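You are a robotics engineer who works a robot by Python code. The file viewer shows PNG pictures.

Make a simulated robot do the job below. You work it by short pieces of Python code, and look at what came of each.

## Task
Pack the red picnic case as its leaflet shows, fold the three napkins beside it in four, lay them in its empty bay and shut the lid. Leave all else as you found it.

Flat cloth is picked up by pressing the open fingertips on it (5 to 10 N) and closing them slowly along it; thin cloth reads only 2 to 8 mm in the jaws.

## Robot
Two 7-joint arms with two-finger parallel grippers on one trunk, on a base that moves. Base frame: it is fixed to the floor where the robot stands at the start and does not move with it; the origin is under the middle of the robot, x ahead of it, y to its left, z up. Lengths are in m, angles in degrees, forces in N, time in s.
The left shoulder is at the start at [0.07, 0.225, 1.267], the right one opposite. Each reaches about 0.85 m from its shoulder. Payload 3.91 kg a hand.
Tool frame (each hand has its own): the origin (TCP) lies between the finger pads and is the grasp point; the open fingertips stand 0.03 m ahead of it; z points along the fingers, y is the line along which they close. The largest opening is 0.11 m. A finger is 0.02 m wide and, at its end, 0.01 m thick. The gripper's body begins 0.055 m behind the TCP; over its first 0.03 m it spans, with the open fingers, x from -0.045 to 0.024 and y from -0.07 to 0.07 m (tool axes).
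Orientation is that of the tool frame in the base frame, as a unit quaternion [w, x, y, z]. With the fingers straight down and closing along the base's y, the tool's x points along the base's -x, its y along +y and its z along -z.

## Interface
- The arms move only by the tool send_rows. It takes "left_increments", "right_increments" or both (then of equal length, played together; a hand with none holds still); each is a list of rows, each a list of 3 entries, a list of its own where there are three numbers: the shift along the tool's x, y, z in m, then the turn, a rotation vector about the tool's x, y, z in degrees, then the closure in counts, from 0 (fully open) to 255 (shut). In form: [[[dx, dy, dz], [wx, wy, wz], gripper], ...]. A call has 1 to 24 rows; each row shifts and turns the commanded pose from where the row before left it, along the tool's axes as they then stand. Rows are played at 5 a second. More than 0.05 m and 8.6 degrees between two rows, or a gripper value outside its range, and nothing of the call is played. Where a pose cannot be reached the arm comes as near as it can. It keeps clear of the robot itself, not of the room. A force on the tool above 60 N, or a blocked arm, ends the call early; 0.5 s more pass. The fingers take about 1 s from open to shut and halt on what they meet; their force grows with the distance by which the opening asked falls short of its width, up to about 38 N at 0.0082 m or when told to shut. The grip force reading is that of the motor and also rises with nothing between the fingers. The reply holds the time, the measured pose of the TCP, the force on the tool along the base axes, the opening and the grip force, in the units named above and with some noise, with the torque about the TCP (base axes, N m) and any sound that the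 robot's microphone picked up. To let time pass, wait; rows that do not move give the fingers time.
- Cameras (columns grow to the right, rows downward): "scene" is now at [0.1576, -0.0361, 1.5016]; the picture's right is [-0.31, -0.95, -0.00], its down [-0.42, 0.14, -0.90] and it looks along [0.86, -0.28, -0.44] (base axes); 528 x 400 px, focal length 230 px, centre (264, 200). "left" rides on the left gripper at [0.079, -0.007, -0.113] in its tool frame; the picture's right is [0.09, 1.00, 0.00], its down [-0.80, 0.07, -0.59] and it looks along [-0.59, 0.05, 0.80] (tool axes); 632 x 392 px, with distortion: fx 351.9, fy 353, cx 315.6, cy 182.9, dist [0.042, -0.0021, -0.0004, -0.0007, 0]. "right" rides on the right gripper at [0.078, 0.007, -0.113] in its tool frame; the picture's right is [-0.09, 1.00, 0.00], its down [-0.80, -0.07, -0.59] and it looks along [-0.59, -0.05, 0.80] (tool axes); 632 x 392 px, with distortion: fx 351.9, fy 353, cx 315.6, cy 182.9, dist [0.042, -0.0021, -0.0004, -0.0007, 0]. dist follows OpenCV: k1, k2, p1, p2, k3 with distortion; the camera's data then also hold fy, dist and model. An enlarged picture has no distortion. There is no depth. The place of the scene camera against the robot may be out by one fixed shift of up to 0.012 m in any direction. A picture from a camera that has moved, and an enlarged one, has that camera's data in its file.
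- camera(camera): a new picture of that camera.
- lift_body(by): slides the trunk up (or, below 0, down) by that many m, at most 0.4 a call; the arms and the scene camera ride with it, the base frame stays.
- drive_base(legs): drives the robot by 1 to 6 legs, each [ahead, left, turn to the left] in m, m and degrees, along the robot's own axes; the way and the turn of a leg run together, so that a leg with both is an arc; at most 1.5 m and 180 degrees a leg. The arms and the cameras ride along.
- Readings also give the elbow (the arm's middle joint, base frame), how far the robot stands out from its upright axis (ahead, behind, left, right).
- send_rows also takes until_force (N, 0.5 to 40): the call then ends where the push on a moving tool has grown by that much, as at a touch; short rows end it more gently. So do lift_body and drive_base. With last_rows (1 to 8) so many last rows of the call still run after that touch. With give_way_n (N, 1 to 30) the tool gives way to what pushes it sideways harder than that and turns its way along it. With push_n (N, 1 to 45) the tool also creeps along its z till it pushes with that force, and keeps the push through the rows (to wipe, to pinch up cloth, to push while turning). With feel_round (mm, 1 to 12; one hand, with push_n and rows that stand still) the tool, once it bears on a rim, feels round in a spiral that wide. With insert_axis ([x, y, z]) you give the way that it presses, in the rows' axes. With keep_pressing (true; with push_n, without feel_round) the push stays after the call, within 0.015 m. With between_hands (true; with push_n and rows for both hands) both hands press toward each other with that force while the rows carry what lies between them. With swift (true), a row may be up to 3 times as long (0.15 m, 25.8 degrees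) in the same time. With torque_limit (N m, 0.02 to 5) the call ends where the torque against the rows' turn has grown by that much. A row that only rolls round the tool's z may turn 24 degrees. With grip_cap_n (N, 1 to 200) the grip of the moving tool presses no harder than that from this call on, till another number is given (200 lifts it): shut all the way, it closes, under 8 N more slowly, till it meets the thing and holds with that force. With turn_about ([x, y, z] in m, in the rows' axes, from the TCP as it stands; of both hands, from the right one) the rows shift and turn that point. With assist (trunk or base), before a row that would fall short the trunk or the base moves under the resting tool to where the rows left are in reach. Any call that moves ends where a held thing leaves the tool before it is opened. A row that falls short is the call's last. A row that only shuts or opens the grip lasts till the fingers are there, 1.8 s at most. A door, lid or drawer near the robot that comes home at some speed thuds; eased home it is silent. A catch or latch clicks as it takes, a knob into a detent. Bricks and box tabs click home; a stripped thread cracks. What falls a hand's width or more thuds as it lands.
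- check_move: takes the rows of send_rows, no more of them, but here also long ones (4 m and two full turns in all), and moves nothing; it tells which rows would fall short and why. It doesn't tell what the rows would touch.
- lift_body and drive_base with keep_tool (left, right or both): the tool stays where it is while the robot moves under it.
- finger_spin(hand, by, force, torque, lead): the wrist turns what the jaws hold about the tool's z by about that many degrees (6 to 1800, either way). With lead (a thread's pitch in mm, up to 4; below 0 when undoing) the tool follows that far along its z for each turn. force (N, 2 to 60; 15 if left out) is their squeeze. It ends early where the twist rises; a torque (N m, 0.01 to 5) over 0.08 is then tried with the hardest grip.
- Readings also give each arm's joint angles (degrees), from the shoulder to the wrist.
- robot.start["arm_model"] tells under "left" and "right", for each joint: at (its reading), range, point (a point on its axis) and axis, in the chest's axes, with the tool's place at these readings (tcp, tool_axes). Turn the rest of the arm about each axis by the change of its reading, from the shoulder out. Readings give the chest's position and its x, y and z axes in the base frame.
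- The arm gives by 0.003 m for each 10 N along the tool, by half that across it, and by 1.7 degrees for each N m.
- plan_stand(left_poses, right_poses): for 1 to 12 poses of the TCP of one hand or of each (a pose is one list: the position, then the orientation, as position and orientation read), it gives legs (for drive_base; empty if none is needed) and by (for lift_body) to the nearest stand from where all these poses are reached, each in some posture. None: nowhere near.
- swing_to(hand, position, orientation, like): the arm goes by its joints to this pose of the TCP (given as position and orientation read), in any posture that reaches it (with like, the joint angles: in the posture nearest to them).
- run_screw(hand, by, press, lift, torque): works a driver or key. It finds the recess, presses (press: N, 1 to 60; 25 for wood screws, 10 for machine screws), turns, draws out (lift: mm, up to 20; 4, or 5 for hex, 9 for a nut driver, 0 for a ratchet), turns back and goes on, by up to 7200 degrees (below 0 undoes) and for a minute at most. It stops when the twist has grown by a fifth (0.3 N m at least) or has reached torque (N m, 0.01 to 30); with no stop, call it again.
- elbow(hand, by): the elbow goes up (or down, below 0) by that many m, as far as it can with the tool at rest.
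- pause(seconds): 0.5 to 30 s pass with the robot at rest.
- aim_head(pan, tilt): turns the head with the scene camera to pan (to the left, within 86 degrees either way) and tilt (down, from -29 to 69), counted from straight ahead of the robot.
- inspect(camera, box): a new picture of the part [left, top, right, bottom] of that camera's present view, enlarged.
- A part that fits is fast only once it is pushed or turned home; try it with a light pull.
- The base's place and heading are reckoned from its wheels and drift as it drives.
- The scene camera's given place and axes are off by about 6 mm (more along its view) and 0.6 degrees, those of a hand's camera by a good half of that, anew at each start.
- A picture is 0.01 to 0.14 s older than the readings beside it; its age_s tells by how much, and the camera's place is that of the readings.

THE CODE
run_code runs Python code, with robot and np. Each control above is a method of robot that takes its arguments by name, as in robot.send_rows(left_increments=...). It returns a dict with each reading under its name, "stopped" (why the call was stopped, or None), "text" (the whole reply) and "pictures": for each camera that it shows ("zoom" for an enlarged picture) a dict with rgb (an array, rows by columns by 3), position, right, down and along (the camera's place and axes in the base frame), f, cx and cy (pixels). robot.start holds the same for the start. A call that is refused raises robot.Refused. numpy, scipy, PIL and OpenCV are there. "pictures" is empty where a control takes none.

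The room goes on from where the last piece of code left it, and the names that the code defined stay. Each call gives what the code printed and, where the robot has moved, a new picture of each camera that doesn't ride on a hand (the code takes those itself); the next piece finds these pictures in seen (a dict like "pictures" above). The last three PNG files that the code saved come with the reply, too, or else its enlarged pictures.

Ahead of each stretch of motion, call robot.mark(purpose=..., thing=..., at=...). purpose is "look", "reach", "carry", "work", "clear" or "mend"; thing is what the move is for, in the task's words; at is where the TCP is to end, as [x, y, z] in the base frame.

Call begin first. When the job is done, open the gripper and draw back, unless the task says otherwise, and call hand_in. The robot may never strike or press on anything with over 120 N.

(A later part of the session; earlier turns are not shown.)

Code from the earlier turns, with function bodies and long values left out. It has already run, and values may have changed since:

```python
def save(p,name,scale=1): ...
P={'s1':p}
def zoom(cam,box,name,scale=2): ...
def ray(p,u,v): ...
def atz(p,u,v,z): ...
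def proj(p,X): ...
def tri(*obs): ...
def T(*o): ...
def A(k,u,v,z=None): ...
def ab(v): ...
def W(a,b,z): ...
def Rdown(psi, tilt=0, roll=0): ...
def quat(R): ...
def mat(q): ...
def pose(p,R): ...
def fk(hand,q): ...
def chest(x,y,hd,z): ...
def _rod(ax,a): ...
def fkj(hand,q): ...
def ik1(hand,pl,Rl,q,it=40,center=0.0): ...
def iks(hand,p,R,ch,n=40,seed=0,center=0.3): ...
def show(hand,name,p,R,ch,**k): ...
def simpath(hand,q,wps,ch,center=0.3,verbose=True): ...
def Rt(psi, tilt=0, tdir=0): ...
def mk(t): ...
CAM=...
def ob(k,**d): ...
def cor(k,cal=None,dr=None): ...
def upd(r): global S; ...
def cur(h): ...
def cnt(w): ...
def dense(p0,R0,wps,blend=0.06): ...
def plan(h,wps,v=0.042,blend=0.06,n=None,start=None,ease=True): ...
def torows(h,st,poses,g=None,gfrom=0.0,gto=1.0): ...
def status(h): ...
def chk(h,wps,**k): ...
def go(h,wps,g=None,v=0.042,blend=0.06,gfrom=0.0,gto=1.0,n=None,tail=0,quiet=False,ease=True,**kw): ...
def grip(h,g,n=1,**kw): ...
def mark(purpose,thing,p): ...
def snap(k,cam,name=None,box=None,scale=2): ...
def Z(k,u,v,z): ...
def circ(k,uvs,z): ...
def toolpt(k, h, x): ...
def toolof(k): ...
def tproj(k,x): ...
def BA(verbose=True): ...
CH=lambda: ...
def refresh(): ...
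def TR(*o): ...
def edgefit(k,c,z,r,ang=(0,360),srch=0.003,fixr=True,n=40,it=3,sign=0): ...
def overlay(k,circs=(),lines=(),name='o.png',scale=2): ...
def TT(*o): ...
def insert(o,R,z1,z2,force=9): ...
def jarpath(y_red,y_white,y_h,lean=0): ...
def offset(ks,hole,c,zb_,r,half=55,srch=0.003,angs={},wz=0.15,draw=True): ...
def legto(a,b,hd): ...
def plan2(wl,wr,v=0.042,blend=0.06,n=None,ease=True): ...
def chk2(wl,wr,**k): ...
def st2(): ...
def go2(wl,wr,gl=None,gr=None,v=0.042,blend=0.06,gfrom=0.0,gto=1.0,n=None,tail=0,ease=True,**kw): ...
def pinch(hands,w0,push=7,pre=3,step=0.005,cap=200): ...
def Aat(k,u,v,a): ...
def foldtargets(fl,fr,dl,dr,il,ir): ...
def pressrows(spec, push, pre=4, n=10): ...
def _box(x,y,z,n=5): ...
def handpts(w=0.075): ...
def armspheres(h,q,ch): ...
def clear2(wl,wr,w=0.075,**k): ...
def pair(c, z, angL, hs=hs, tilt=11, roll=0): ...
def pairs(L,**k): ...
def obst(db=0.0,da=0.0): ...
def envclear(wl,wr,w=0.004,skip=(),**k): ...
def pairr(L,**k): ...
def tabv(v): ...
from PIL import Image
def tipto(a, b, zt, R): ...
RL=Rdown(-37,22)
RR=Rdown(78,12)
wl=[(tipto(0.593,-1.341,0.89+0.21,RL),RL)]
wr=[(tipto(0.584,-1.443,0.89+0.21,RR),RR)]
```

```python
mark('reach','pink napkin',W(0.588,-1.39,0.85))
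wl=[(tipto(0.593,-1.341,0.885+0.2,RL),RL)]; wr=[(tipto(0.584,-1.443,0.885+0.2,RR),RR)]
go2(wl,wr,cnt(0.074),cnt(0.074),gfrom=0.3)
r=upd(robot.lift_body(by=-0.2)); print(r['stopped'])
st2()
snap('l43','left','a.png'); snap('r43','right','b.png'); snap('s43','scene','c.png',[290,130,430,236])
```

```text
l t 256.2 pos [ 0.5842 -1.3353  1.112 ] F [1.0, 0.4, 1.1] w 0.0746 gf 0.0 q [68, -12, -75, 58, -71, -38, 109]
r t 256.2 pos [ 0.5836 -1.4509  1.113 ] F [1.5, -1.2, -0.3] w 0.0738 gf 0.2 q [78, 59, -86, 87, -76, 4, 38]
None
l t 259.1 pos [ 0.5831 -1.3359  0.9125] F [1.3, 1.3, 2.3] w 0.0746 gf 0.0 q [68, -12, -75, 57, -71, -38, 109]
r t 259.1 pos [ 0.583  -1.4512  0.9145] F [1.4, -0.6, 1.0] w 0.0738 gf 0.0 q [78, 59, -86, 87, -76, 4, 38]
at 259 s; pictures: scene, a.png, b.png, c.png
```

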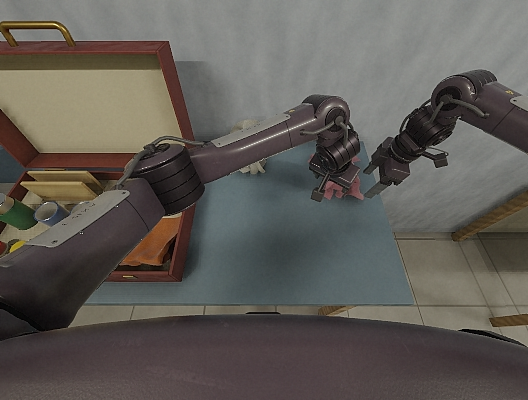

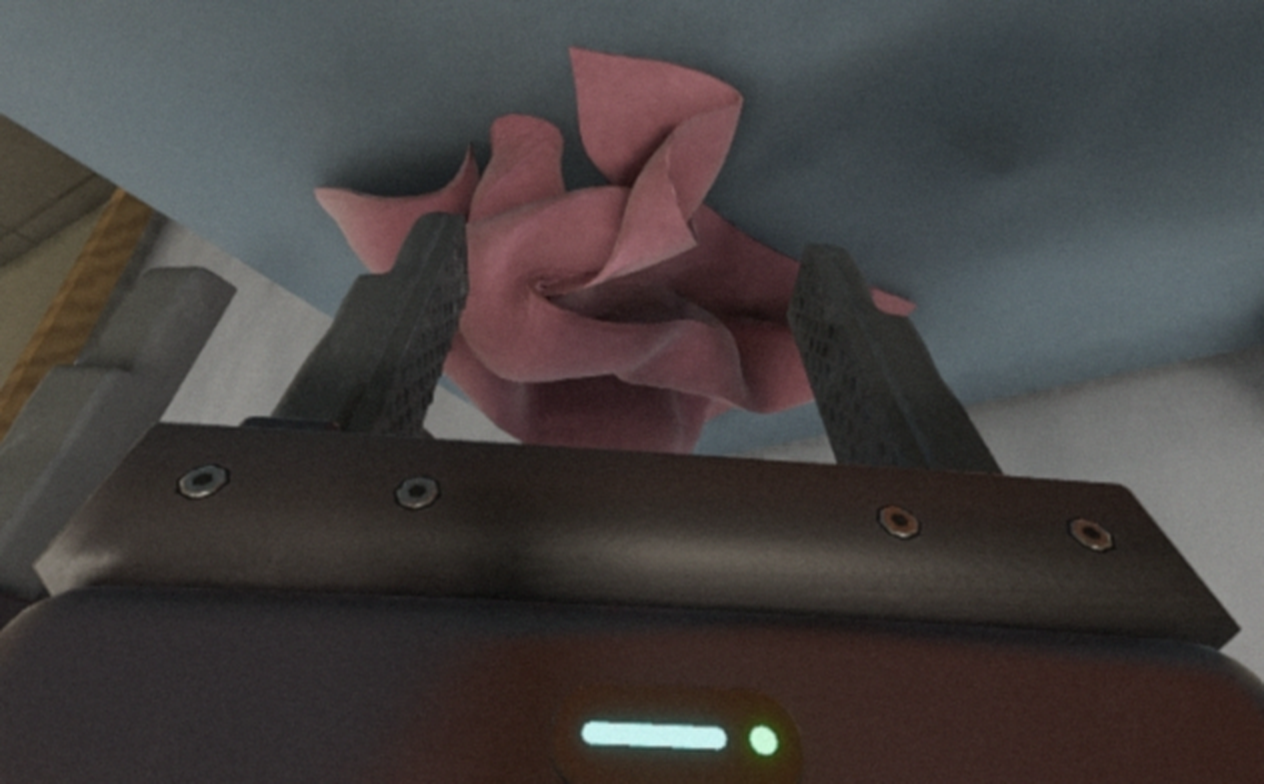

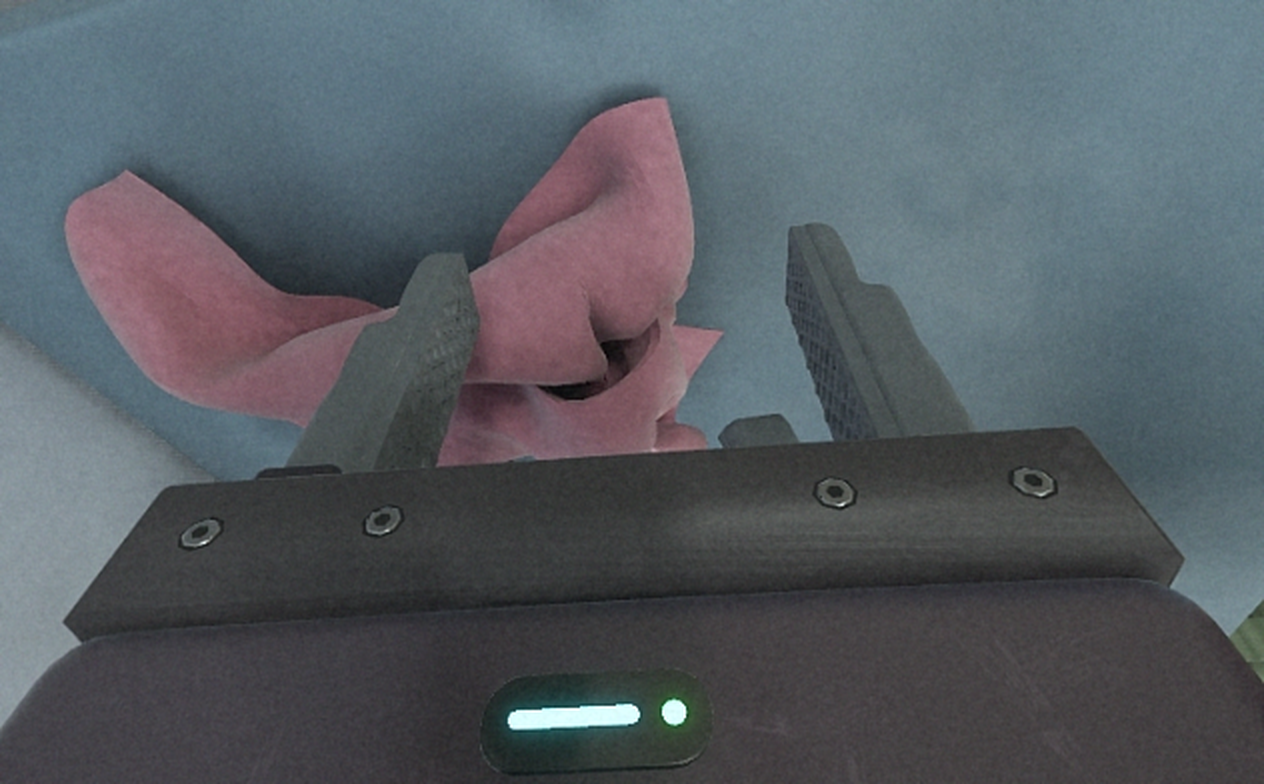

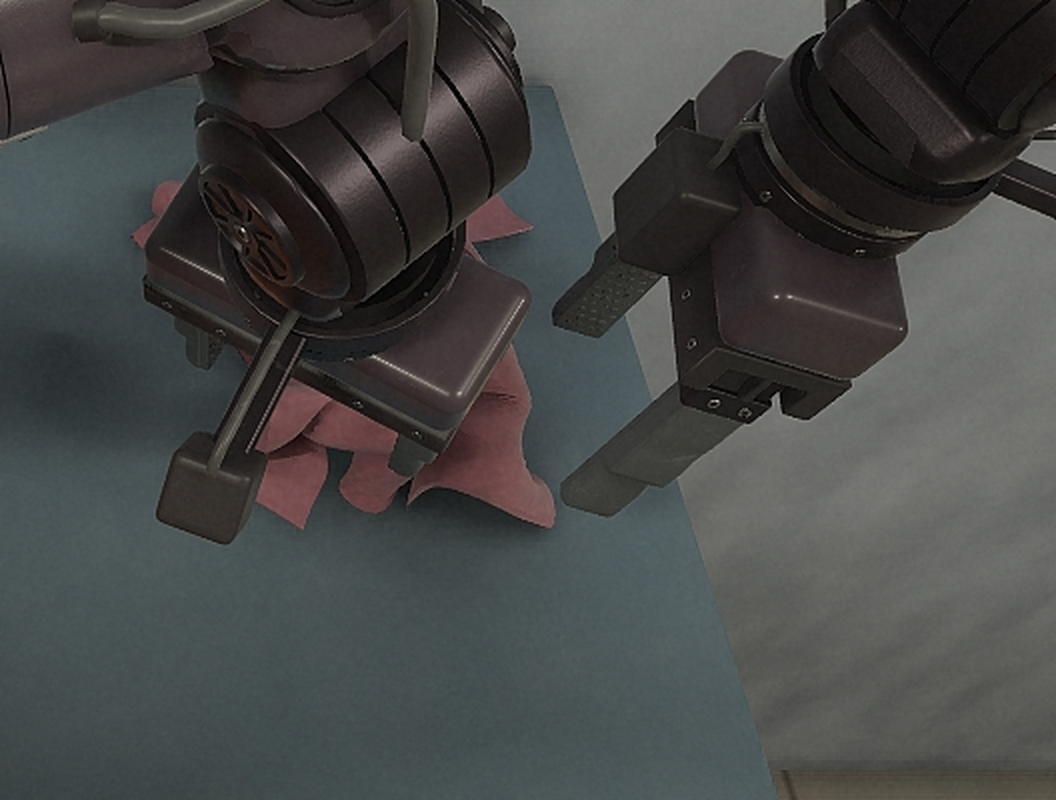

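```python
print('NL',Z('l43',571,47,0.82),TR(('l43',571,47),('r43',725,332),('s43',304,528)))
print('NR',Z('r43',665,97,0.82),TR(('l43',315,189),('r43',665,97),('s43',554,527)))
print('turn',Z('l43',742,98,0.825))
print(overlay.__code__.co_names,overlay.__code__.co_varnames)
def frect(c,R,w,z=0.822):
    y=tabv(R[:,1]); y[2]=0; y/=np.linalg.norm(y); x=np.array([y[1],-y[0],0]); c=np.array([c[0],c[1],z]); out=[]
    for s in (-1,1):
        q=[c+s*y*(w/2)+x*0.01,c+s*y*(w/2+0.01)+x*0.01,c+s*y*(w/2+0.01)-x*0.01,c+s*y*(w/2)-x*0.01]
        out.append(q+[q[0]])
    return out
import cv2
def projk(k,p):
    c=cor(k); d=W(*p)-np.array(c['position']); x=d@np.array(c['right']); y=d@np.array(c['down']); z=d@np.array(c['along'])
    x/=z; y/=z
    if c.get('dist') is not None:
        k1,k2,p1,p2,k3=c['dist']; r2=x*x+y*y; s=1+k1*r2+k2*r2*r2
        x,y=x*s+2*p1*x*y+p2*(r2+2*x*x), y*s+p1*(r2+2*y*y)+2*p2*x*y
    return (2*(c['f']*x+c['cx']),2*(c.get('fy',c['f'])*y+c['cy']))
def drawp(k,polys,name,col=(255,255,0)):
    im=cv2.resize(np.ascontiguousarray(P[k]['rgb']),None,fx=2,fy=2,interpolation=cv2.INTER_CUBIC)
    for q in polys:
        pts=np.array([projk(k,p) for p in q]).round().astype(np.int32)
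        cv2.polylines(im,[pts],False,col,2)
    Image.fromarray(im).save(name)
pol=frect((0.593,-1.341),RL,0.074)+frect((0.584,-1.443),RR,0.074)
drawp('l43',pol,'a.png'); drawp('r43',pol,'b.png')
```

```text
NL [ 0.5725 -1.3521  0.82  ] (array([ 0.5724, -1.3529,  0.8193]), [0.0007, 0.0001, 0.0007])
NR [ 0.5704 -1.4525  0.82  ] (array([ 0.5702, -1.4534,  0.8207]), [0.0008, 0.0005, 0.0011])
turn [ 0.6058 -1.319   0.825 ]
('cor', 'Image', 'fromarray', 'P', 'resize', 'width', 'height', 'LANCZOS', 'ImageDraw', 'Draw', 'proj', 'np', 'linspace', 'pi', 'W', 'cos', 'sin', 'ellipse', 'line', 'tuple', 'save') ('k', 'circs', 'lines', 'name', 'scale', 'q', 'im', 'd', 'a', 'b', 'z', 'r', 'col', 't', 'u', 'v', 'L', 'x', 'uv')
at 259 s; pictures: a.png, b.png
```

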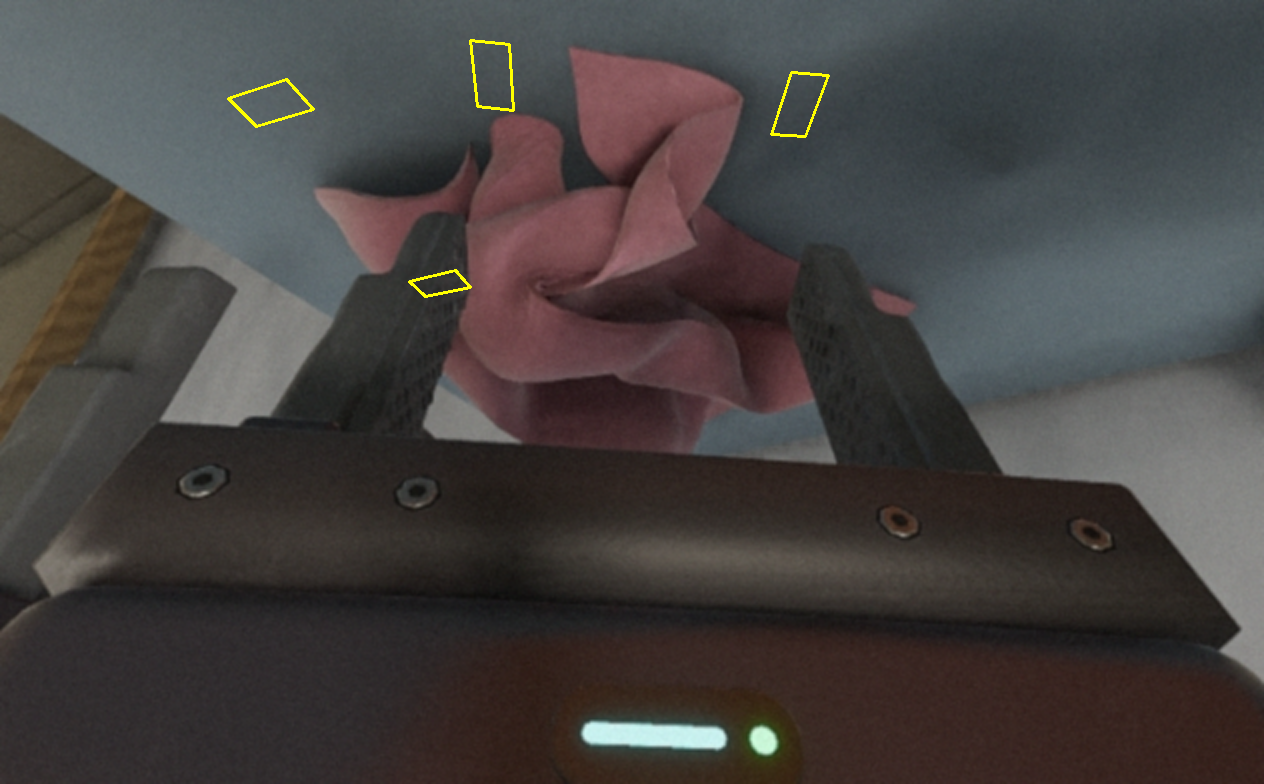

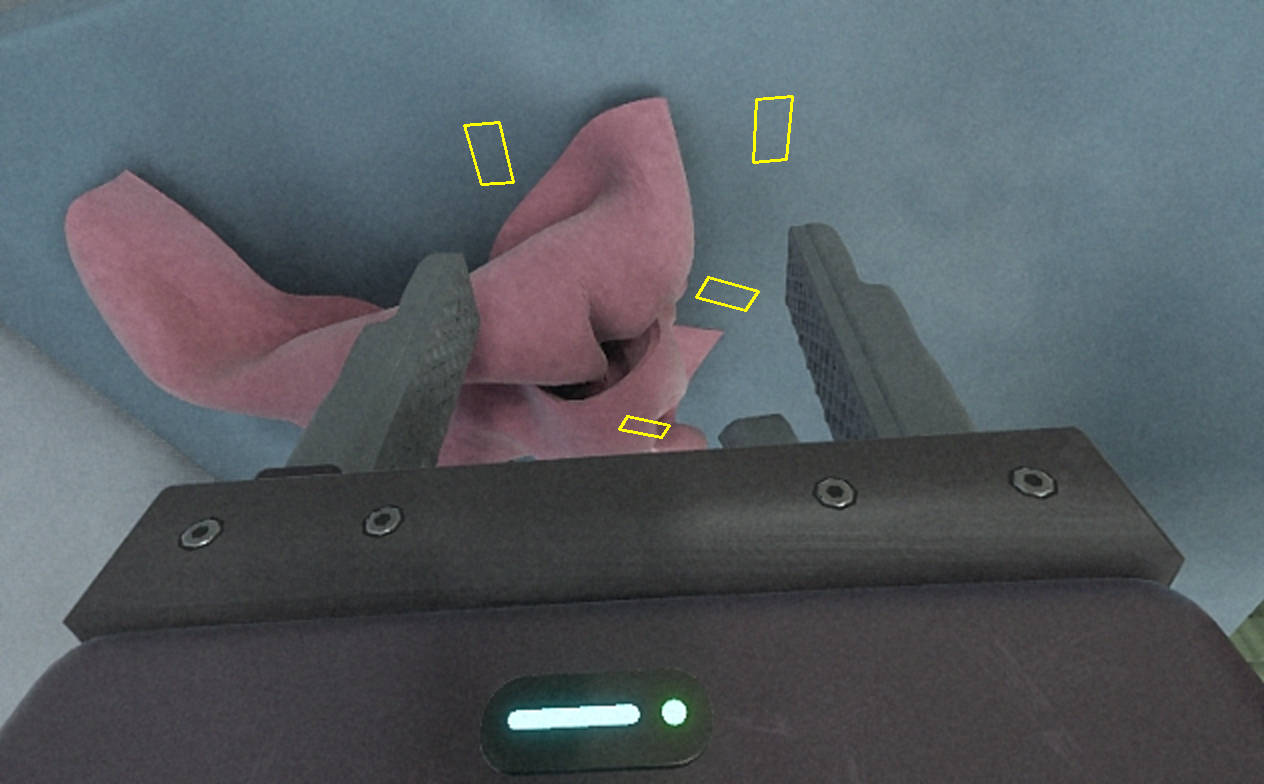

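```python
mark('reach','pink napkin',W(0.588,-1.39,0.85))
wl=[(tipto(0.592,-1.338,0.8265,RL),RL)]; wr=[(tipto(0.587,-1.4435,0.825,RR),RR)]
print(chk2(wl,wr))
go2(wl,wr,cnt(0.074),cnt(0.074),n=4)
mark('work','pink napkin',W(0.588,-1.39,0.85))
pinch(['left','right'],0.074,pre=5,push=7)
st2()
snap('l44','left','a.png'); snap('r44','right','b.png')
```

```text
check: 2 every row is in reach
True
l t 260.4 pos [ 0.5837 -1.3308  0.8538] F [1.2, 1.2, 3.7] w 0.0746 gf 0.0 q [64, -11, -80, 55, -61, -37, 102]
r t 260.4 pos [ 0.5855 -1.4498  0.853 ] F [0.6, -0.7, 0.5] w 0.0738 gf 0.0 q [72, 56, -88, 81, -69, 2, 35]
l t 264.9 pos [ 0.5846 -1.3318  0.8516] F [0.1, 1.5, 7.6] w 0.0023 gf 37.9 q [63, -12, -80, 54, -60, -38, 102]
r t 264.9 pos [ 0.5857 -1.4481  0.8519] F [0.6, -1.2, 6.7] w 0.0023 gf 38.5 q [72, 55, -88, 81, -69, 2, 35]
l t 264.9 pos [ 0.5846 -1.3318  0.8516] F [0.1, 1.5, 7.6] w 0.0023 gf 37.9 q [63, -12, -80, 54, -60, -38, 102]
r t 264.9 pos [ 0.5857 -1.4481  0.8519] F [0.6, -1.2, 6.7] w 0.0023 gf 38.5 q [72, 55, -88, 81, -69, 2, 35]
at 265 s; pictures: scene, a.png, b.png
```

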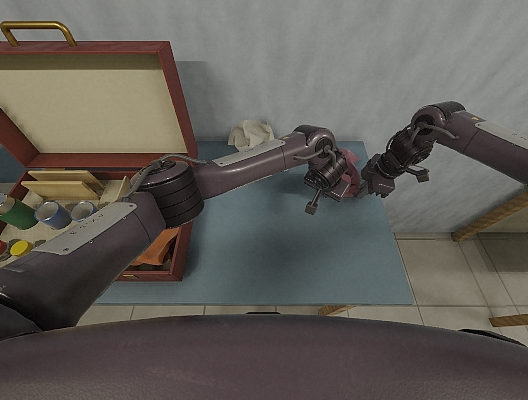

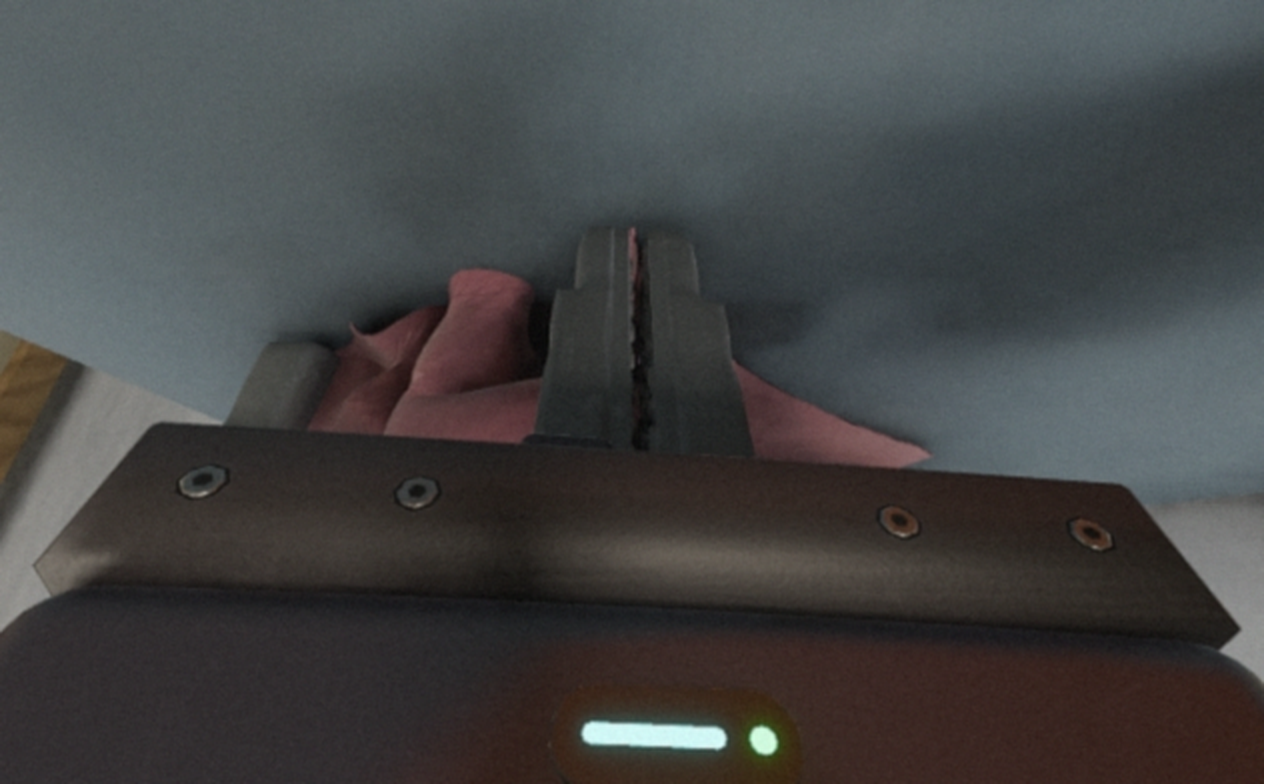

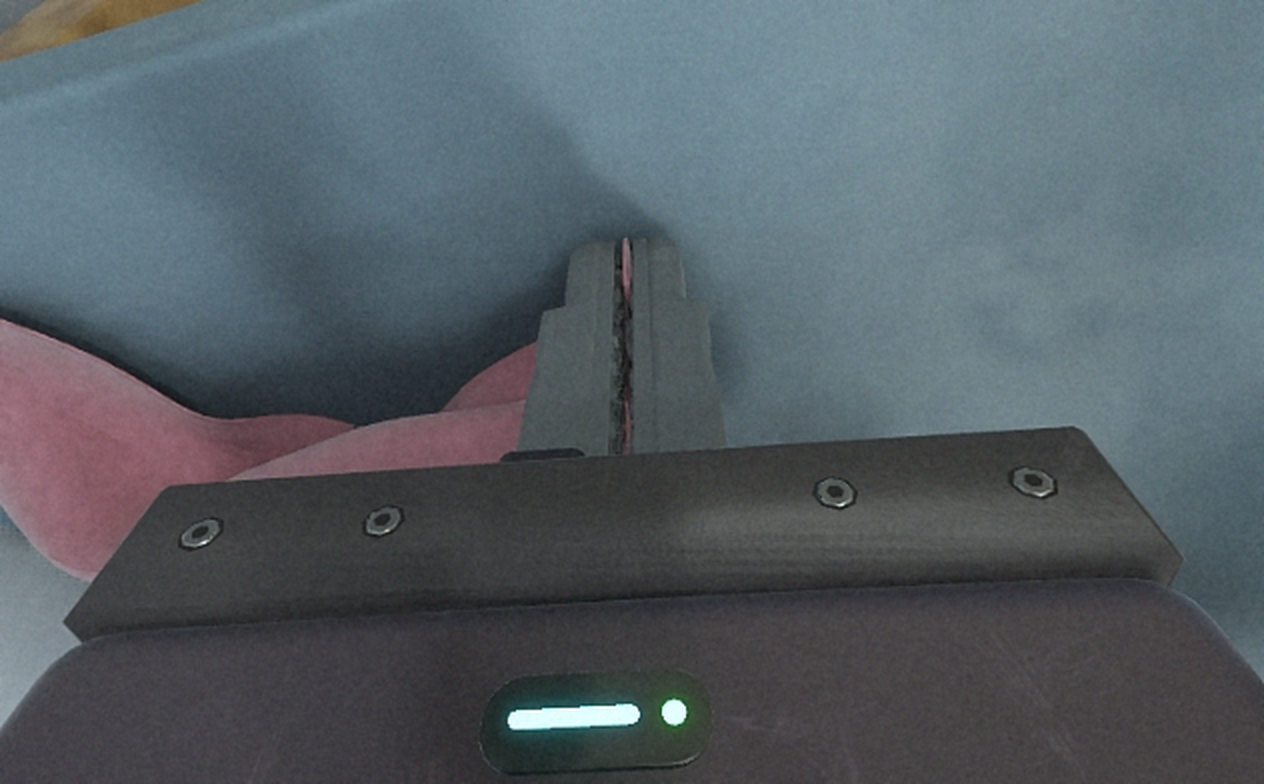

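```python
mark('work','pink napkin',W(0.58,-1.2,1.17))
r=upd(robot.lift_body(by=0.2)); print(r['stopped'])
st2()
wl=[(W(0.585,-1.09,1.17),Rdown(-90,16))]; wr=[(W(0.585,-1.33,1.17),Rdown(90,16))]
ok=chk2(wl,wr); print(clear2(wl,wr,w=0.004)); print(envclear(wl,wr))
if ok:
    go2(wl,wr,255,255,v=0.035)
    st2()
    snap('l45','left','a.png'); snap('r45','right','b.png'); snap('s45','scene','c.png',[200,110,400,262])
```

```text
None
l t 267.9 pos [ 0.5853 -1.3327  1.0484] F [1.4, 1.8, 0.7] w 0.0023 gf 37.6 q [63, -12, -80, 54, -60, -38, 102]
r t 267.9 pos [ 0.5861 -1.4484  1.0484] F [1.5, -0.7, -0.2] w 0.0023 gf 37.7 q [72, 56, -88, 81, -69, 1, 35]
check: 9 every row is in reach
clearance hand-hand, arm-arm, hand-arm: [0.0509 0.0963 0.1012] at [0 0 0] of 9 {'left': [81, 29, -79, 87, -82, 0, 58], 'right': [87, 48, -88, 91, -79, 10, 43]}
0.05091320161560961
near: {}
0.1028
l t 271.3 pos [ 0.5862 -1.0895  1.1708] F [0.7, 0.4, 0.4] w 0.0023 gf 38.3 q [92, 30, -96, 90, -71, 10, 63]
r t 271.3 pos [ 0.5856 -1.331   1.1713] F [0.8, 1.0, 0.2] w 0.0023 gf 38.1 q [94, 49, -97, 93, -74, 14, 46]
l t 271.3 pos [ 0.5862 -1.0895  1.1708] F [0.7, 0.4, 0.4] w 0.0023 gf 38.3 q [92, 30, -96, 90, -71, 10, 63]
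r t 271.3 pos [ 0.5856 -1.331   1.1713] F [0.8, 1.0, 0.2] w 0.0023 gf 38.1 q [94, 49, -97, 93, -74, 14, 46]
at 273 s; pictures: scene, a.png, b.png, c.png
```

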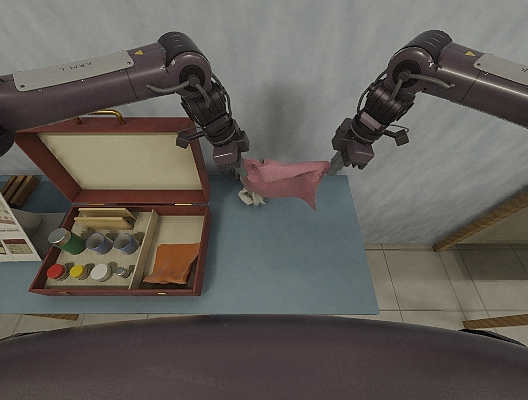

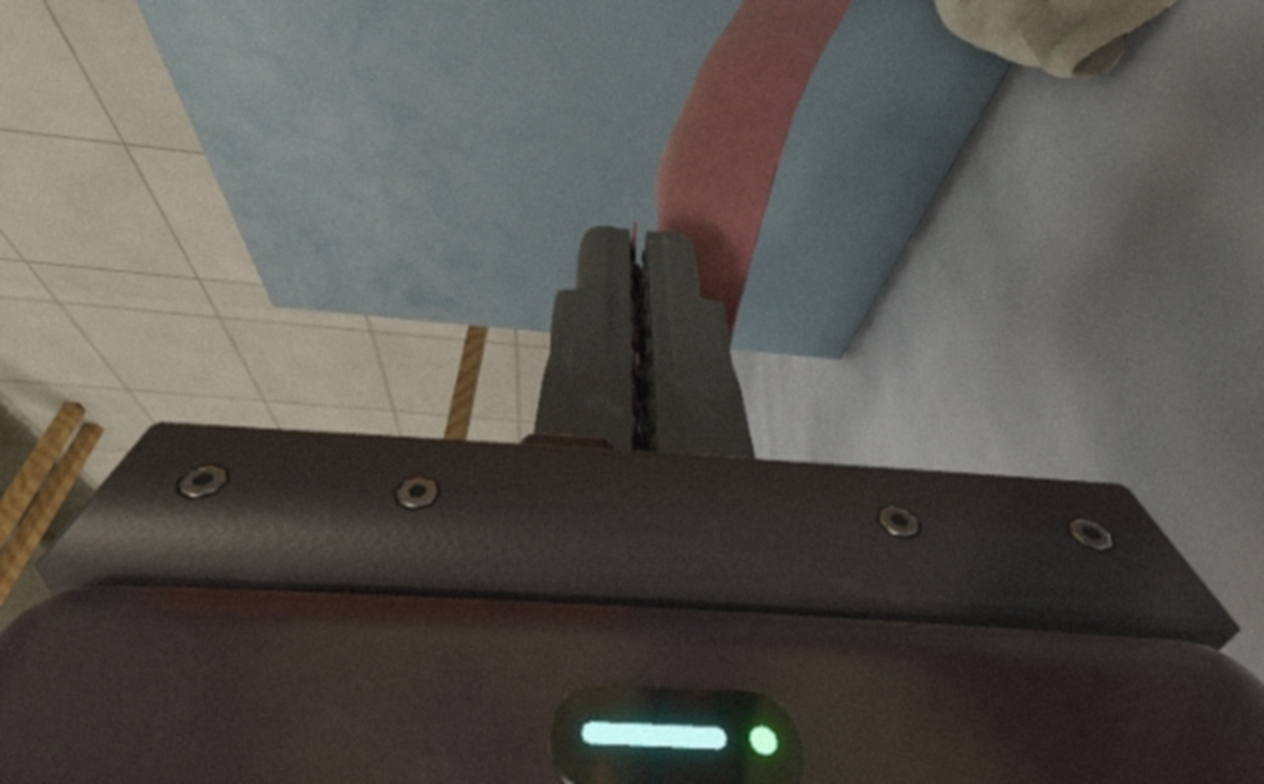

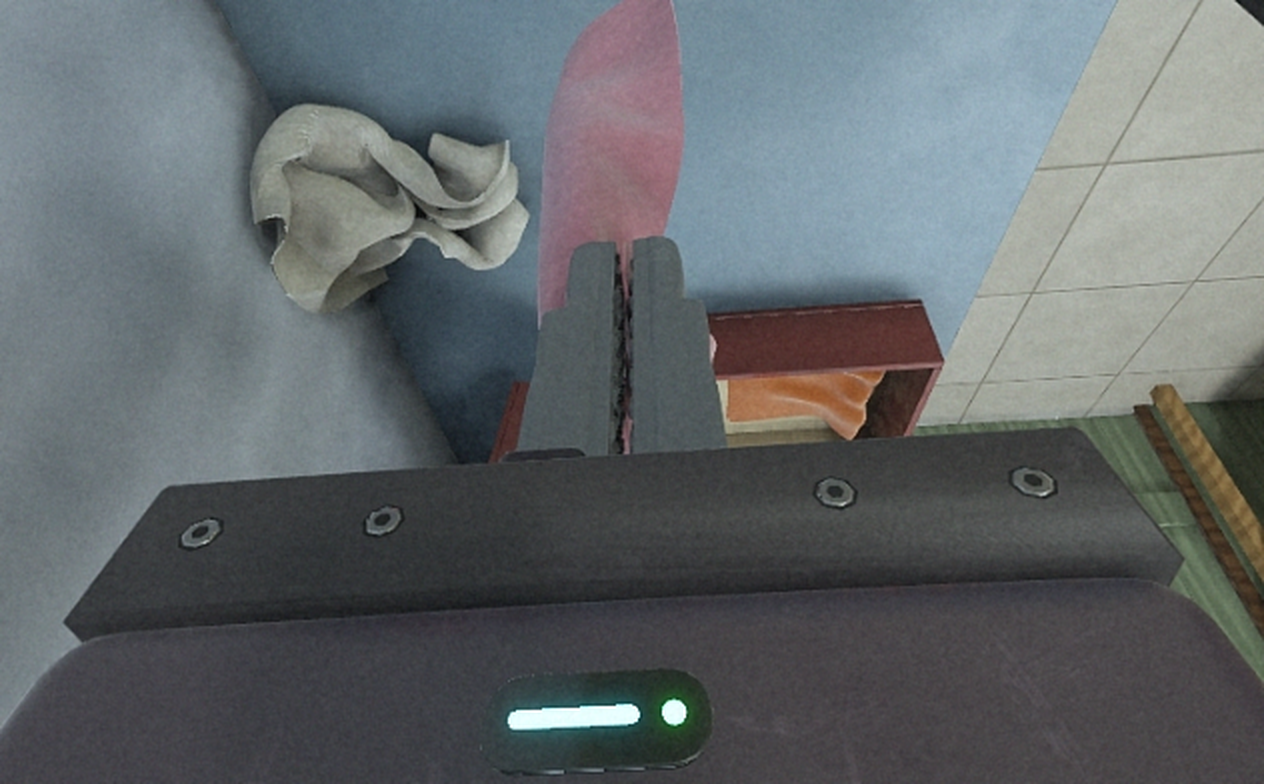

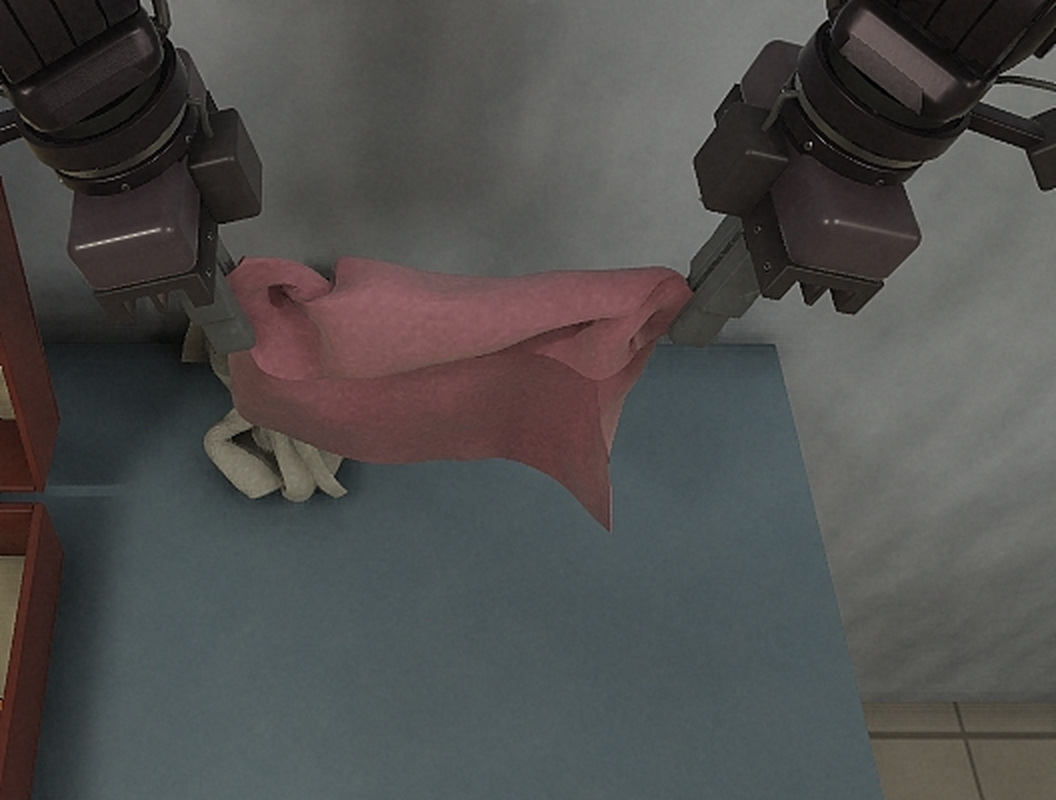

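```python
snap('s45a','scene','a.png',[232,140,340,222])
for uv in [(235,410),(400,463),(520,462),(610,530),(300,378),(450,362),(600,378),(450,273)]:
    print(uv,[Aat('s45',*uv,a) for a in (0.56,0.60,0.64)])
print([Z('r45',660,0,z) for z in (0.86,0.9,0.95)])
print([Z('l45',800,0,z) for z in (0.86,0.9,0.95)])
```

```text
(235, 410) [array([ 0.56  , -1.0956,  1.1088]), array([ 0.6   , -1.0903,  1.0519]), array([ 0.64 , -1.085,  0.995])]
(400, 463) [array([ 0.56  , -1.1823,  1.0558]), array([ 0.6   , -1.1867,  0.9929]), array([ 0.64  , -1.1911,  0.9301])]
(520, 462) [array([ 0.56  , -1.2485,  1.0548]), array([ 0.6   , -1.2603,  0.9918]), array([ 0.64  , -1.2721,  0.9289])]
(610, 530) [array([ 0.56  , -1.313 ,  0.9763]), array([ 0.6   , -1.332 ,  0.9045]), array([ 0.64  , -1.351 ,  0.8328])]
(300, 378) [array([ 0.56  , -1.1297,  1.1354]), array([ 0.6   , -1.1282,  1.0815]), array([ 0.64  , -1.1266,  1.0275])]
(450, 362) [array([ 0.56  , -1.2029,  1.1465]), array([ 0.6   , -1.2096,  1.0938]), array([ 0.64  , -1.2163,  1.0411])]
(600, 378) [array([ 0.56  , -1.2788,  1.1315]), array([ 0.6   , -1.2939,  1.0771]), array([ 0.64  , -1.3091,  1.0227])]
(450, 273) [array([ 0.56  , -1.198 ,  1.2111]), array([ 0.6   , -1.2042,  1.1657]), array([ 0.64  , -1.2103,  1.1202])]
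[array([ 0.5662, -1.2515,  0.86  ]), array([ 0.5673, -1.2704,  0.9   ]), array([ 0.5687, -1.2941,  0.95  ])]
[array([ 0.6746, -1.1622,  0.86  ]), array([ 0.6648, -1.1443,  0.9   ]), array([ 0.6525, -1.1218,  0.95  ])]
at 273 s; pictures: a.png
```

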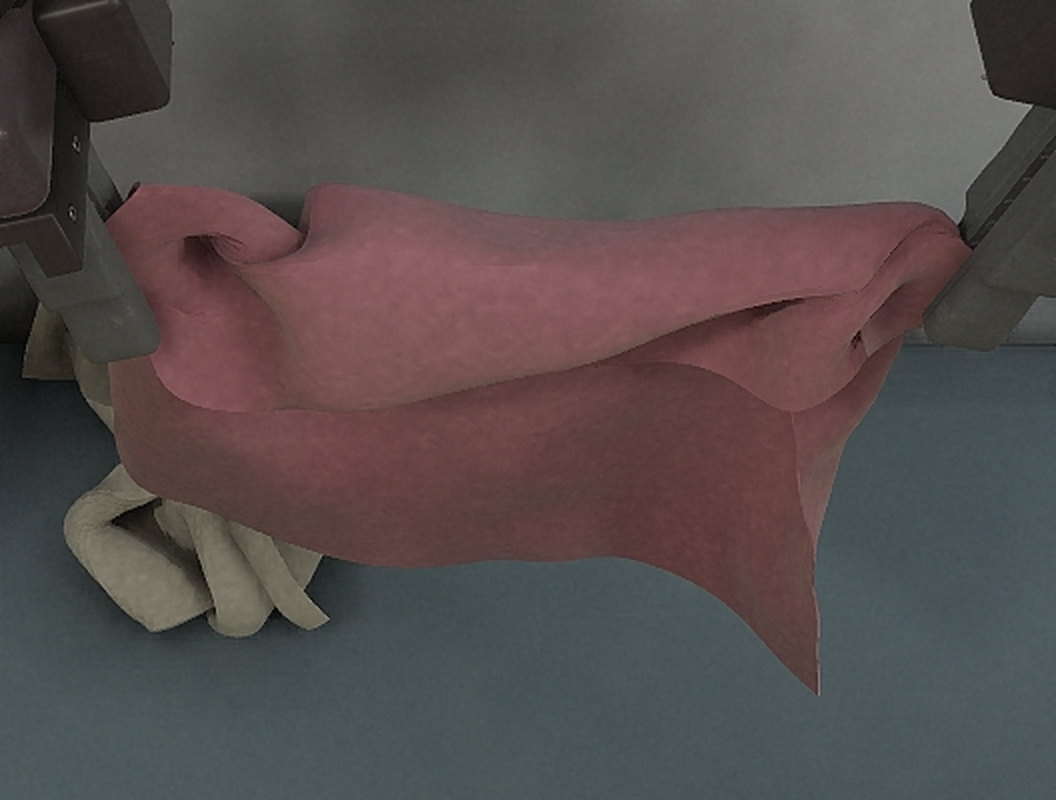

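```python
mark('work','pink napkin',W(0.62,-1.275,1.13))
wl=[(W(0.62,-1.14,1.13),Rdown(-90,16))]; wr=[(W(0.62,-1.412,1.13),Rdown(90,16))]
ok=chk2(wl,wr)
if ok:
    go2(wl,wr,255,255,v=0.03)
    snap('l46','left','a.png'); snap('r46','right','b.png'); snap('s46','scene','c.png',[240,130,380,236])
```

```text
check: 3 every row is in reach
l t 274.7 pos [ 0.6194 -1.1403  1.1291] F [0.1, 0.2, 1.2] w 0.0023 gf 38.0 q [88, 17, -98, 75, -67, 9, 59]
r t 274.7 pos [ 0.6201 -1.411   1.1301] F [1.3, 0.3, 0.2] w 0.0023 gf 38.1 q [91, 50, -101, 78, -71, 16, 30]
at 276 s; pictures: scene, a.png, b.png, c.png
```

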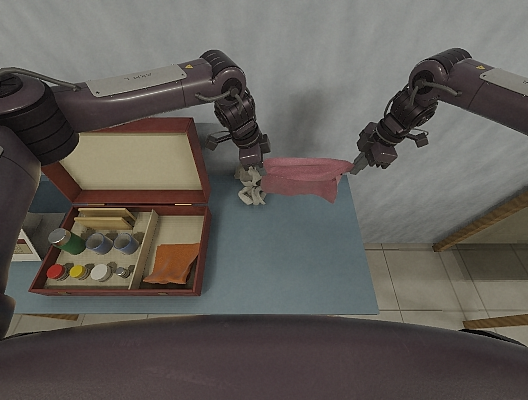

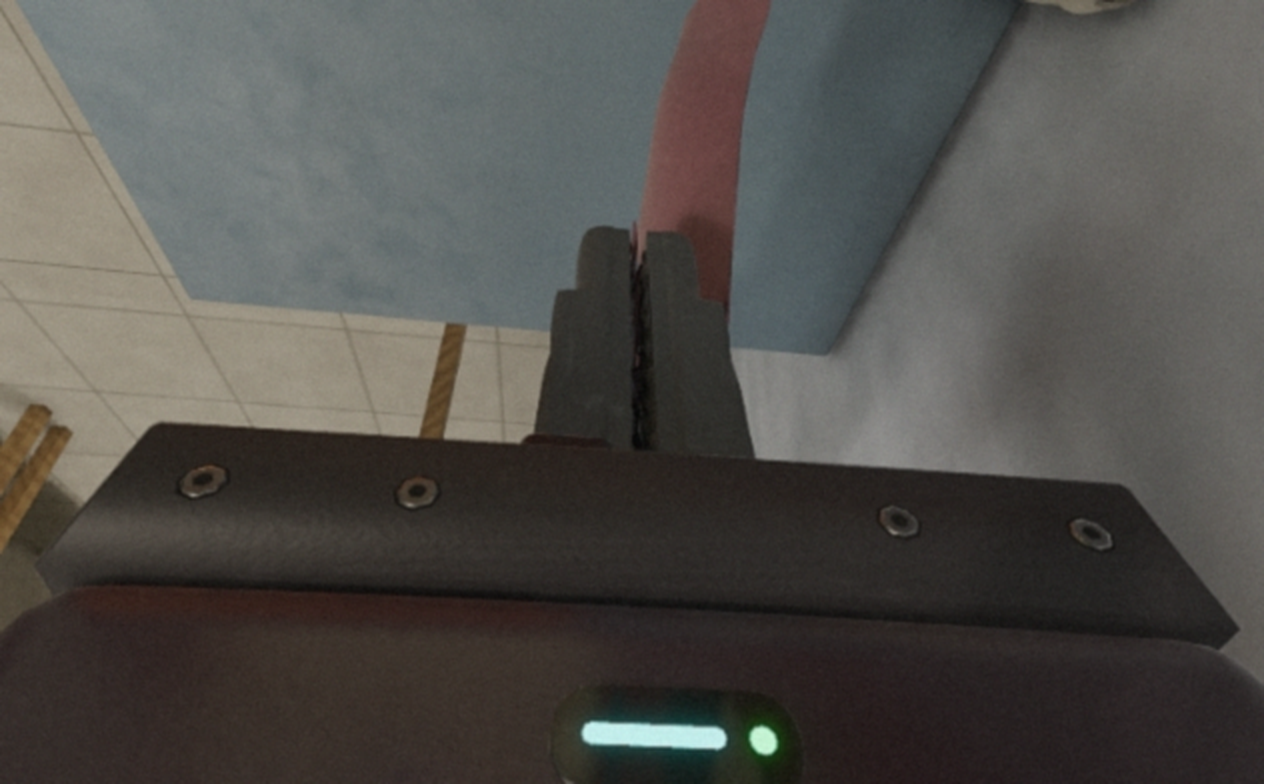

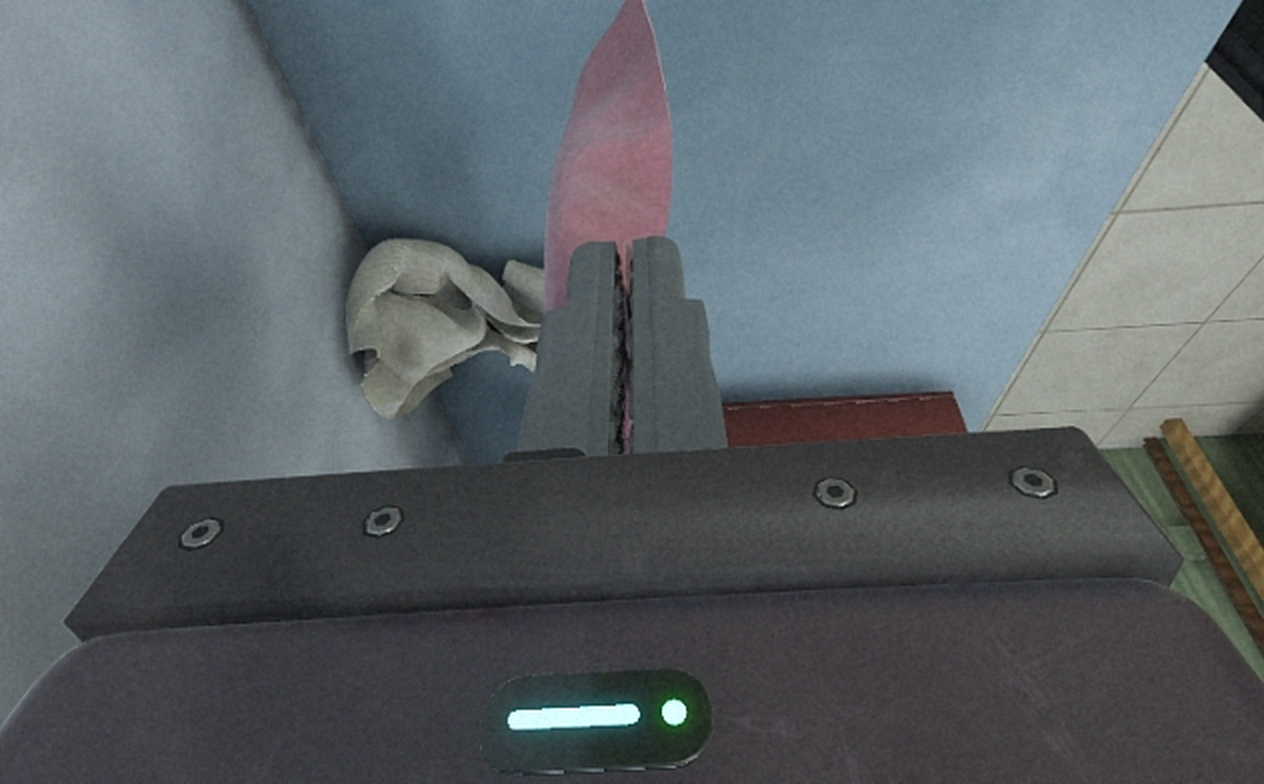

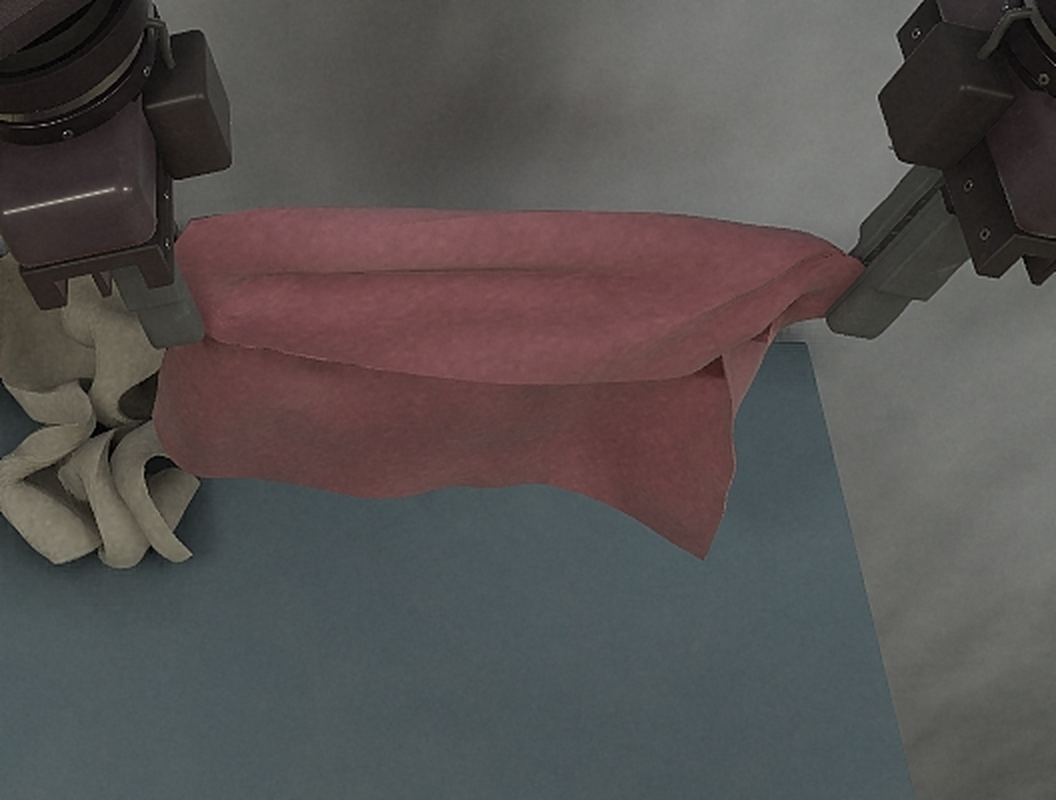

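```python
print(TR(('s46',706,558),('r46',636,-6)))
for uv in [(200,476),(380,497),(540,485)]:
    print(uv,[Aat('s46',*uv,a) for a in (0.62,0.64,0.66)])
bl,br=-1.14,-1.412
path=[(0.60,1.075),(0.55,1.05),(0.49,1.00),(0.41,0.93),(0.36,0.885)]
wl=[(W(a,bl,z),Rdown(-90,12)) for a,z in path]; wr=[(W(a,br,z),Rdown(90,12)) for a,z in path]
print(chk2(wl,wr)); envclear(wl,wr)
```

```text
(array([ 0.6136, -1.3916,  0.9294]), [0.0017, 0.0017])
(200, 476) [array([ 0.62  , -1.1583,  0.9925]), array([ 0.64  , -1.159 ,  0.9625]), array([ 0.66  , -1.1596,  0.9326])]
(380, 497) [array([ 0.62  , -1.2381,  0.9734]), array([ 0.64  , -1.2426,  0.9425]), array([ 0.66  , -1.2471,  0.9117])]
(540, 485) [array([ 0.62  , -1.3076,  0.981 ]), array([ 0.64  , -1.3155,  0.9505]), array([ 0.66  , -1.3233,  0.9199])]
check: 10 every row is in reach
True
near: {}
at 276 s; pictures: scene
```

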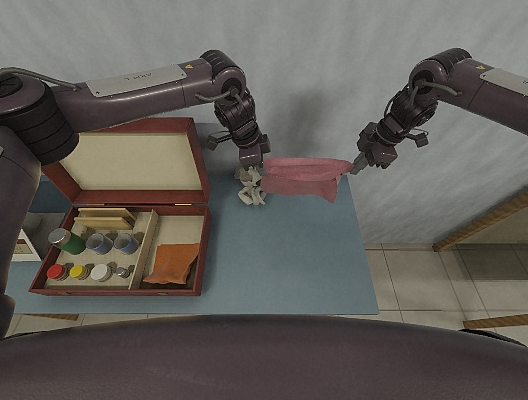

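```python
bc=-1.276
L=[(0.612,bc,1.035,0),(0.56,bc,1.005,0),(0.49,bc,0.965,5),(0.42,bc,0.925,12),(0.375,bc,0.895,18)]
wl,wr=pairr(L,tilt=12,hs=0.136)
ok=chk2(wl,wr); envclear(wl,wr)
mark('work','pink napkin',W(0.375,bc,0.895))
if ok:
    go2(wl,wr,255,255,v=0.028)
    snap('l47','left','a.png'); snap('r47','right','b.png'); snap('s47','scene','c.png',[240,195,400,316])
```

```text
check: 11 every row is in reach
near: {}
l t 279.6 pos [ 0.375  -1.1389  0.8953] F [2.9, -0.6, 1.8] w 0.0023 gf 37.7 q [60, 17, -111, 83, -53, -4, 66]
r t 279.6 pos [ 0.3734 -1.4131  0.8964] F [0.5, 1.8, -0.2] w 0.0023 gf 38.1 q [62, 55, -113, 90, -53, 4, 34]
at 280 s; pictures: scene, a.png, b.png, c.png
```

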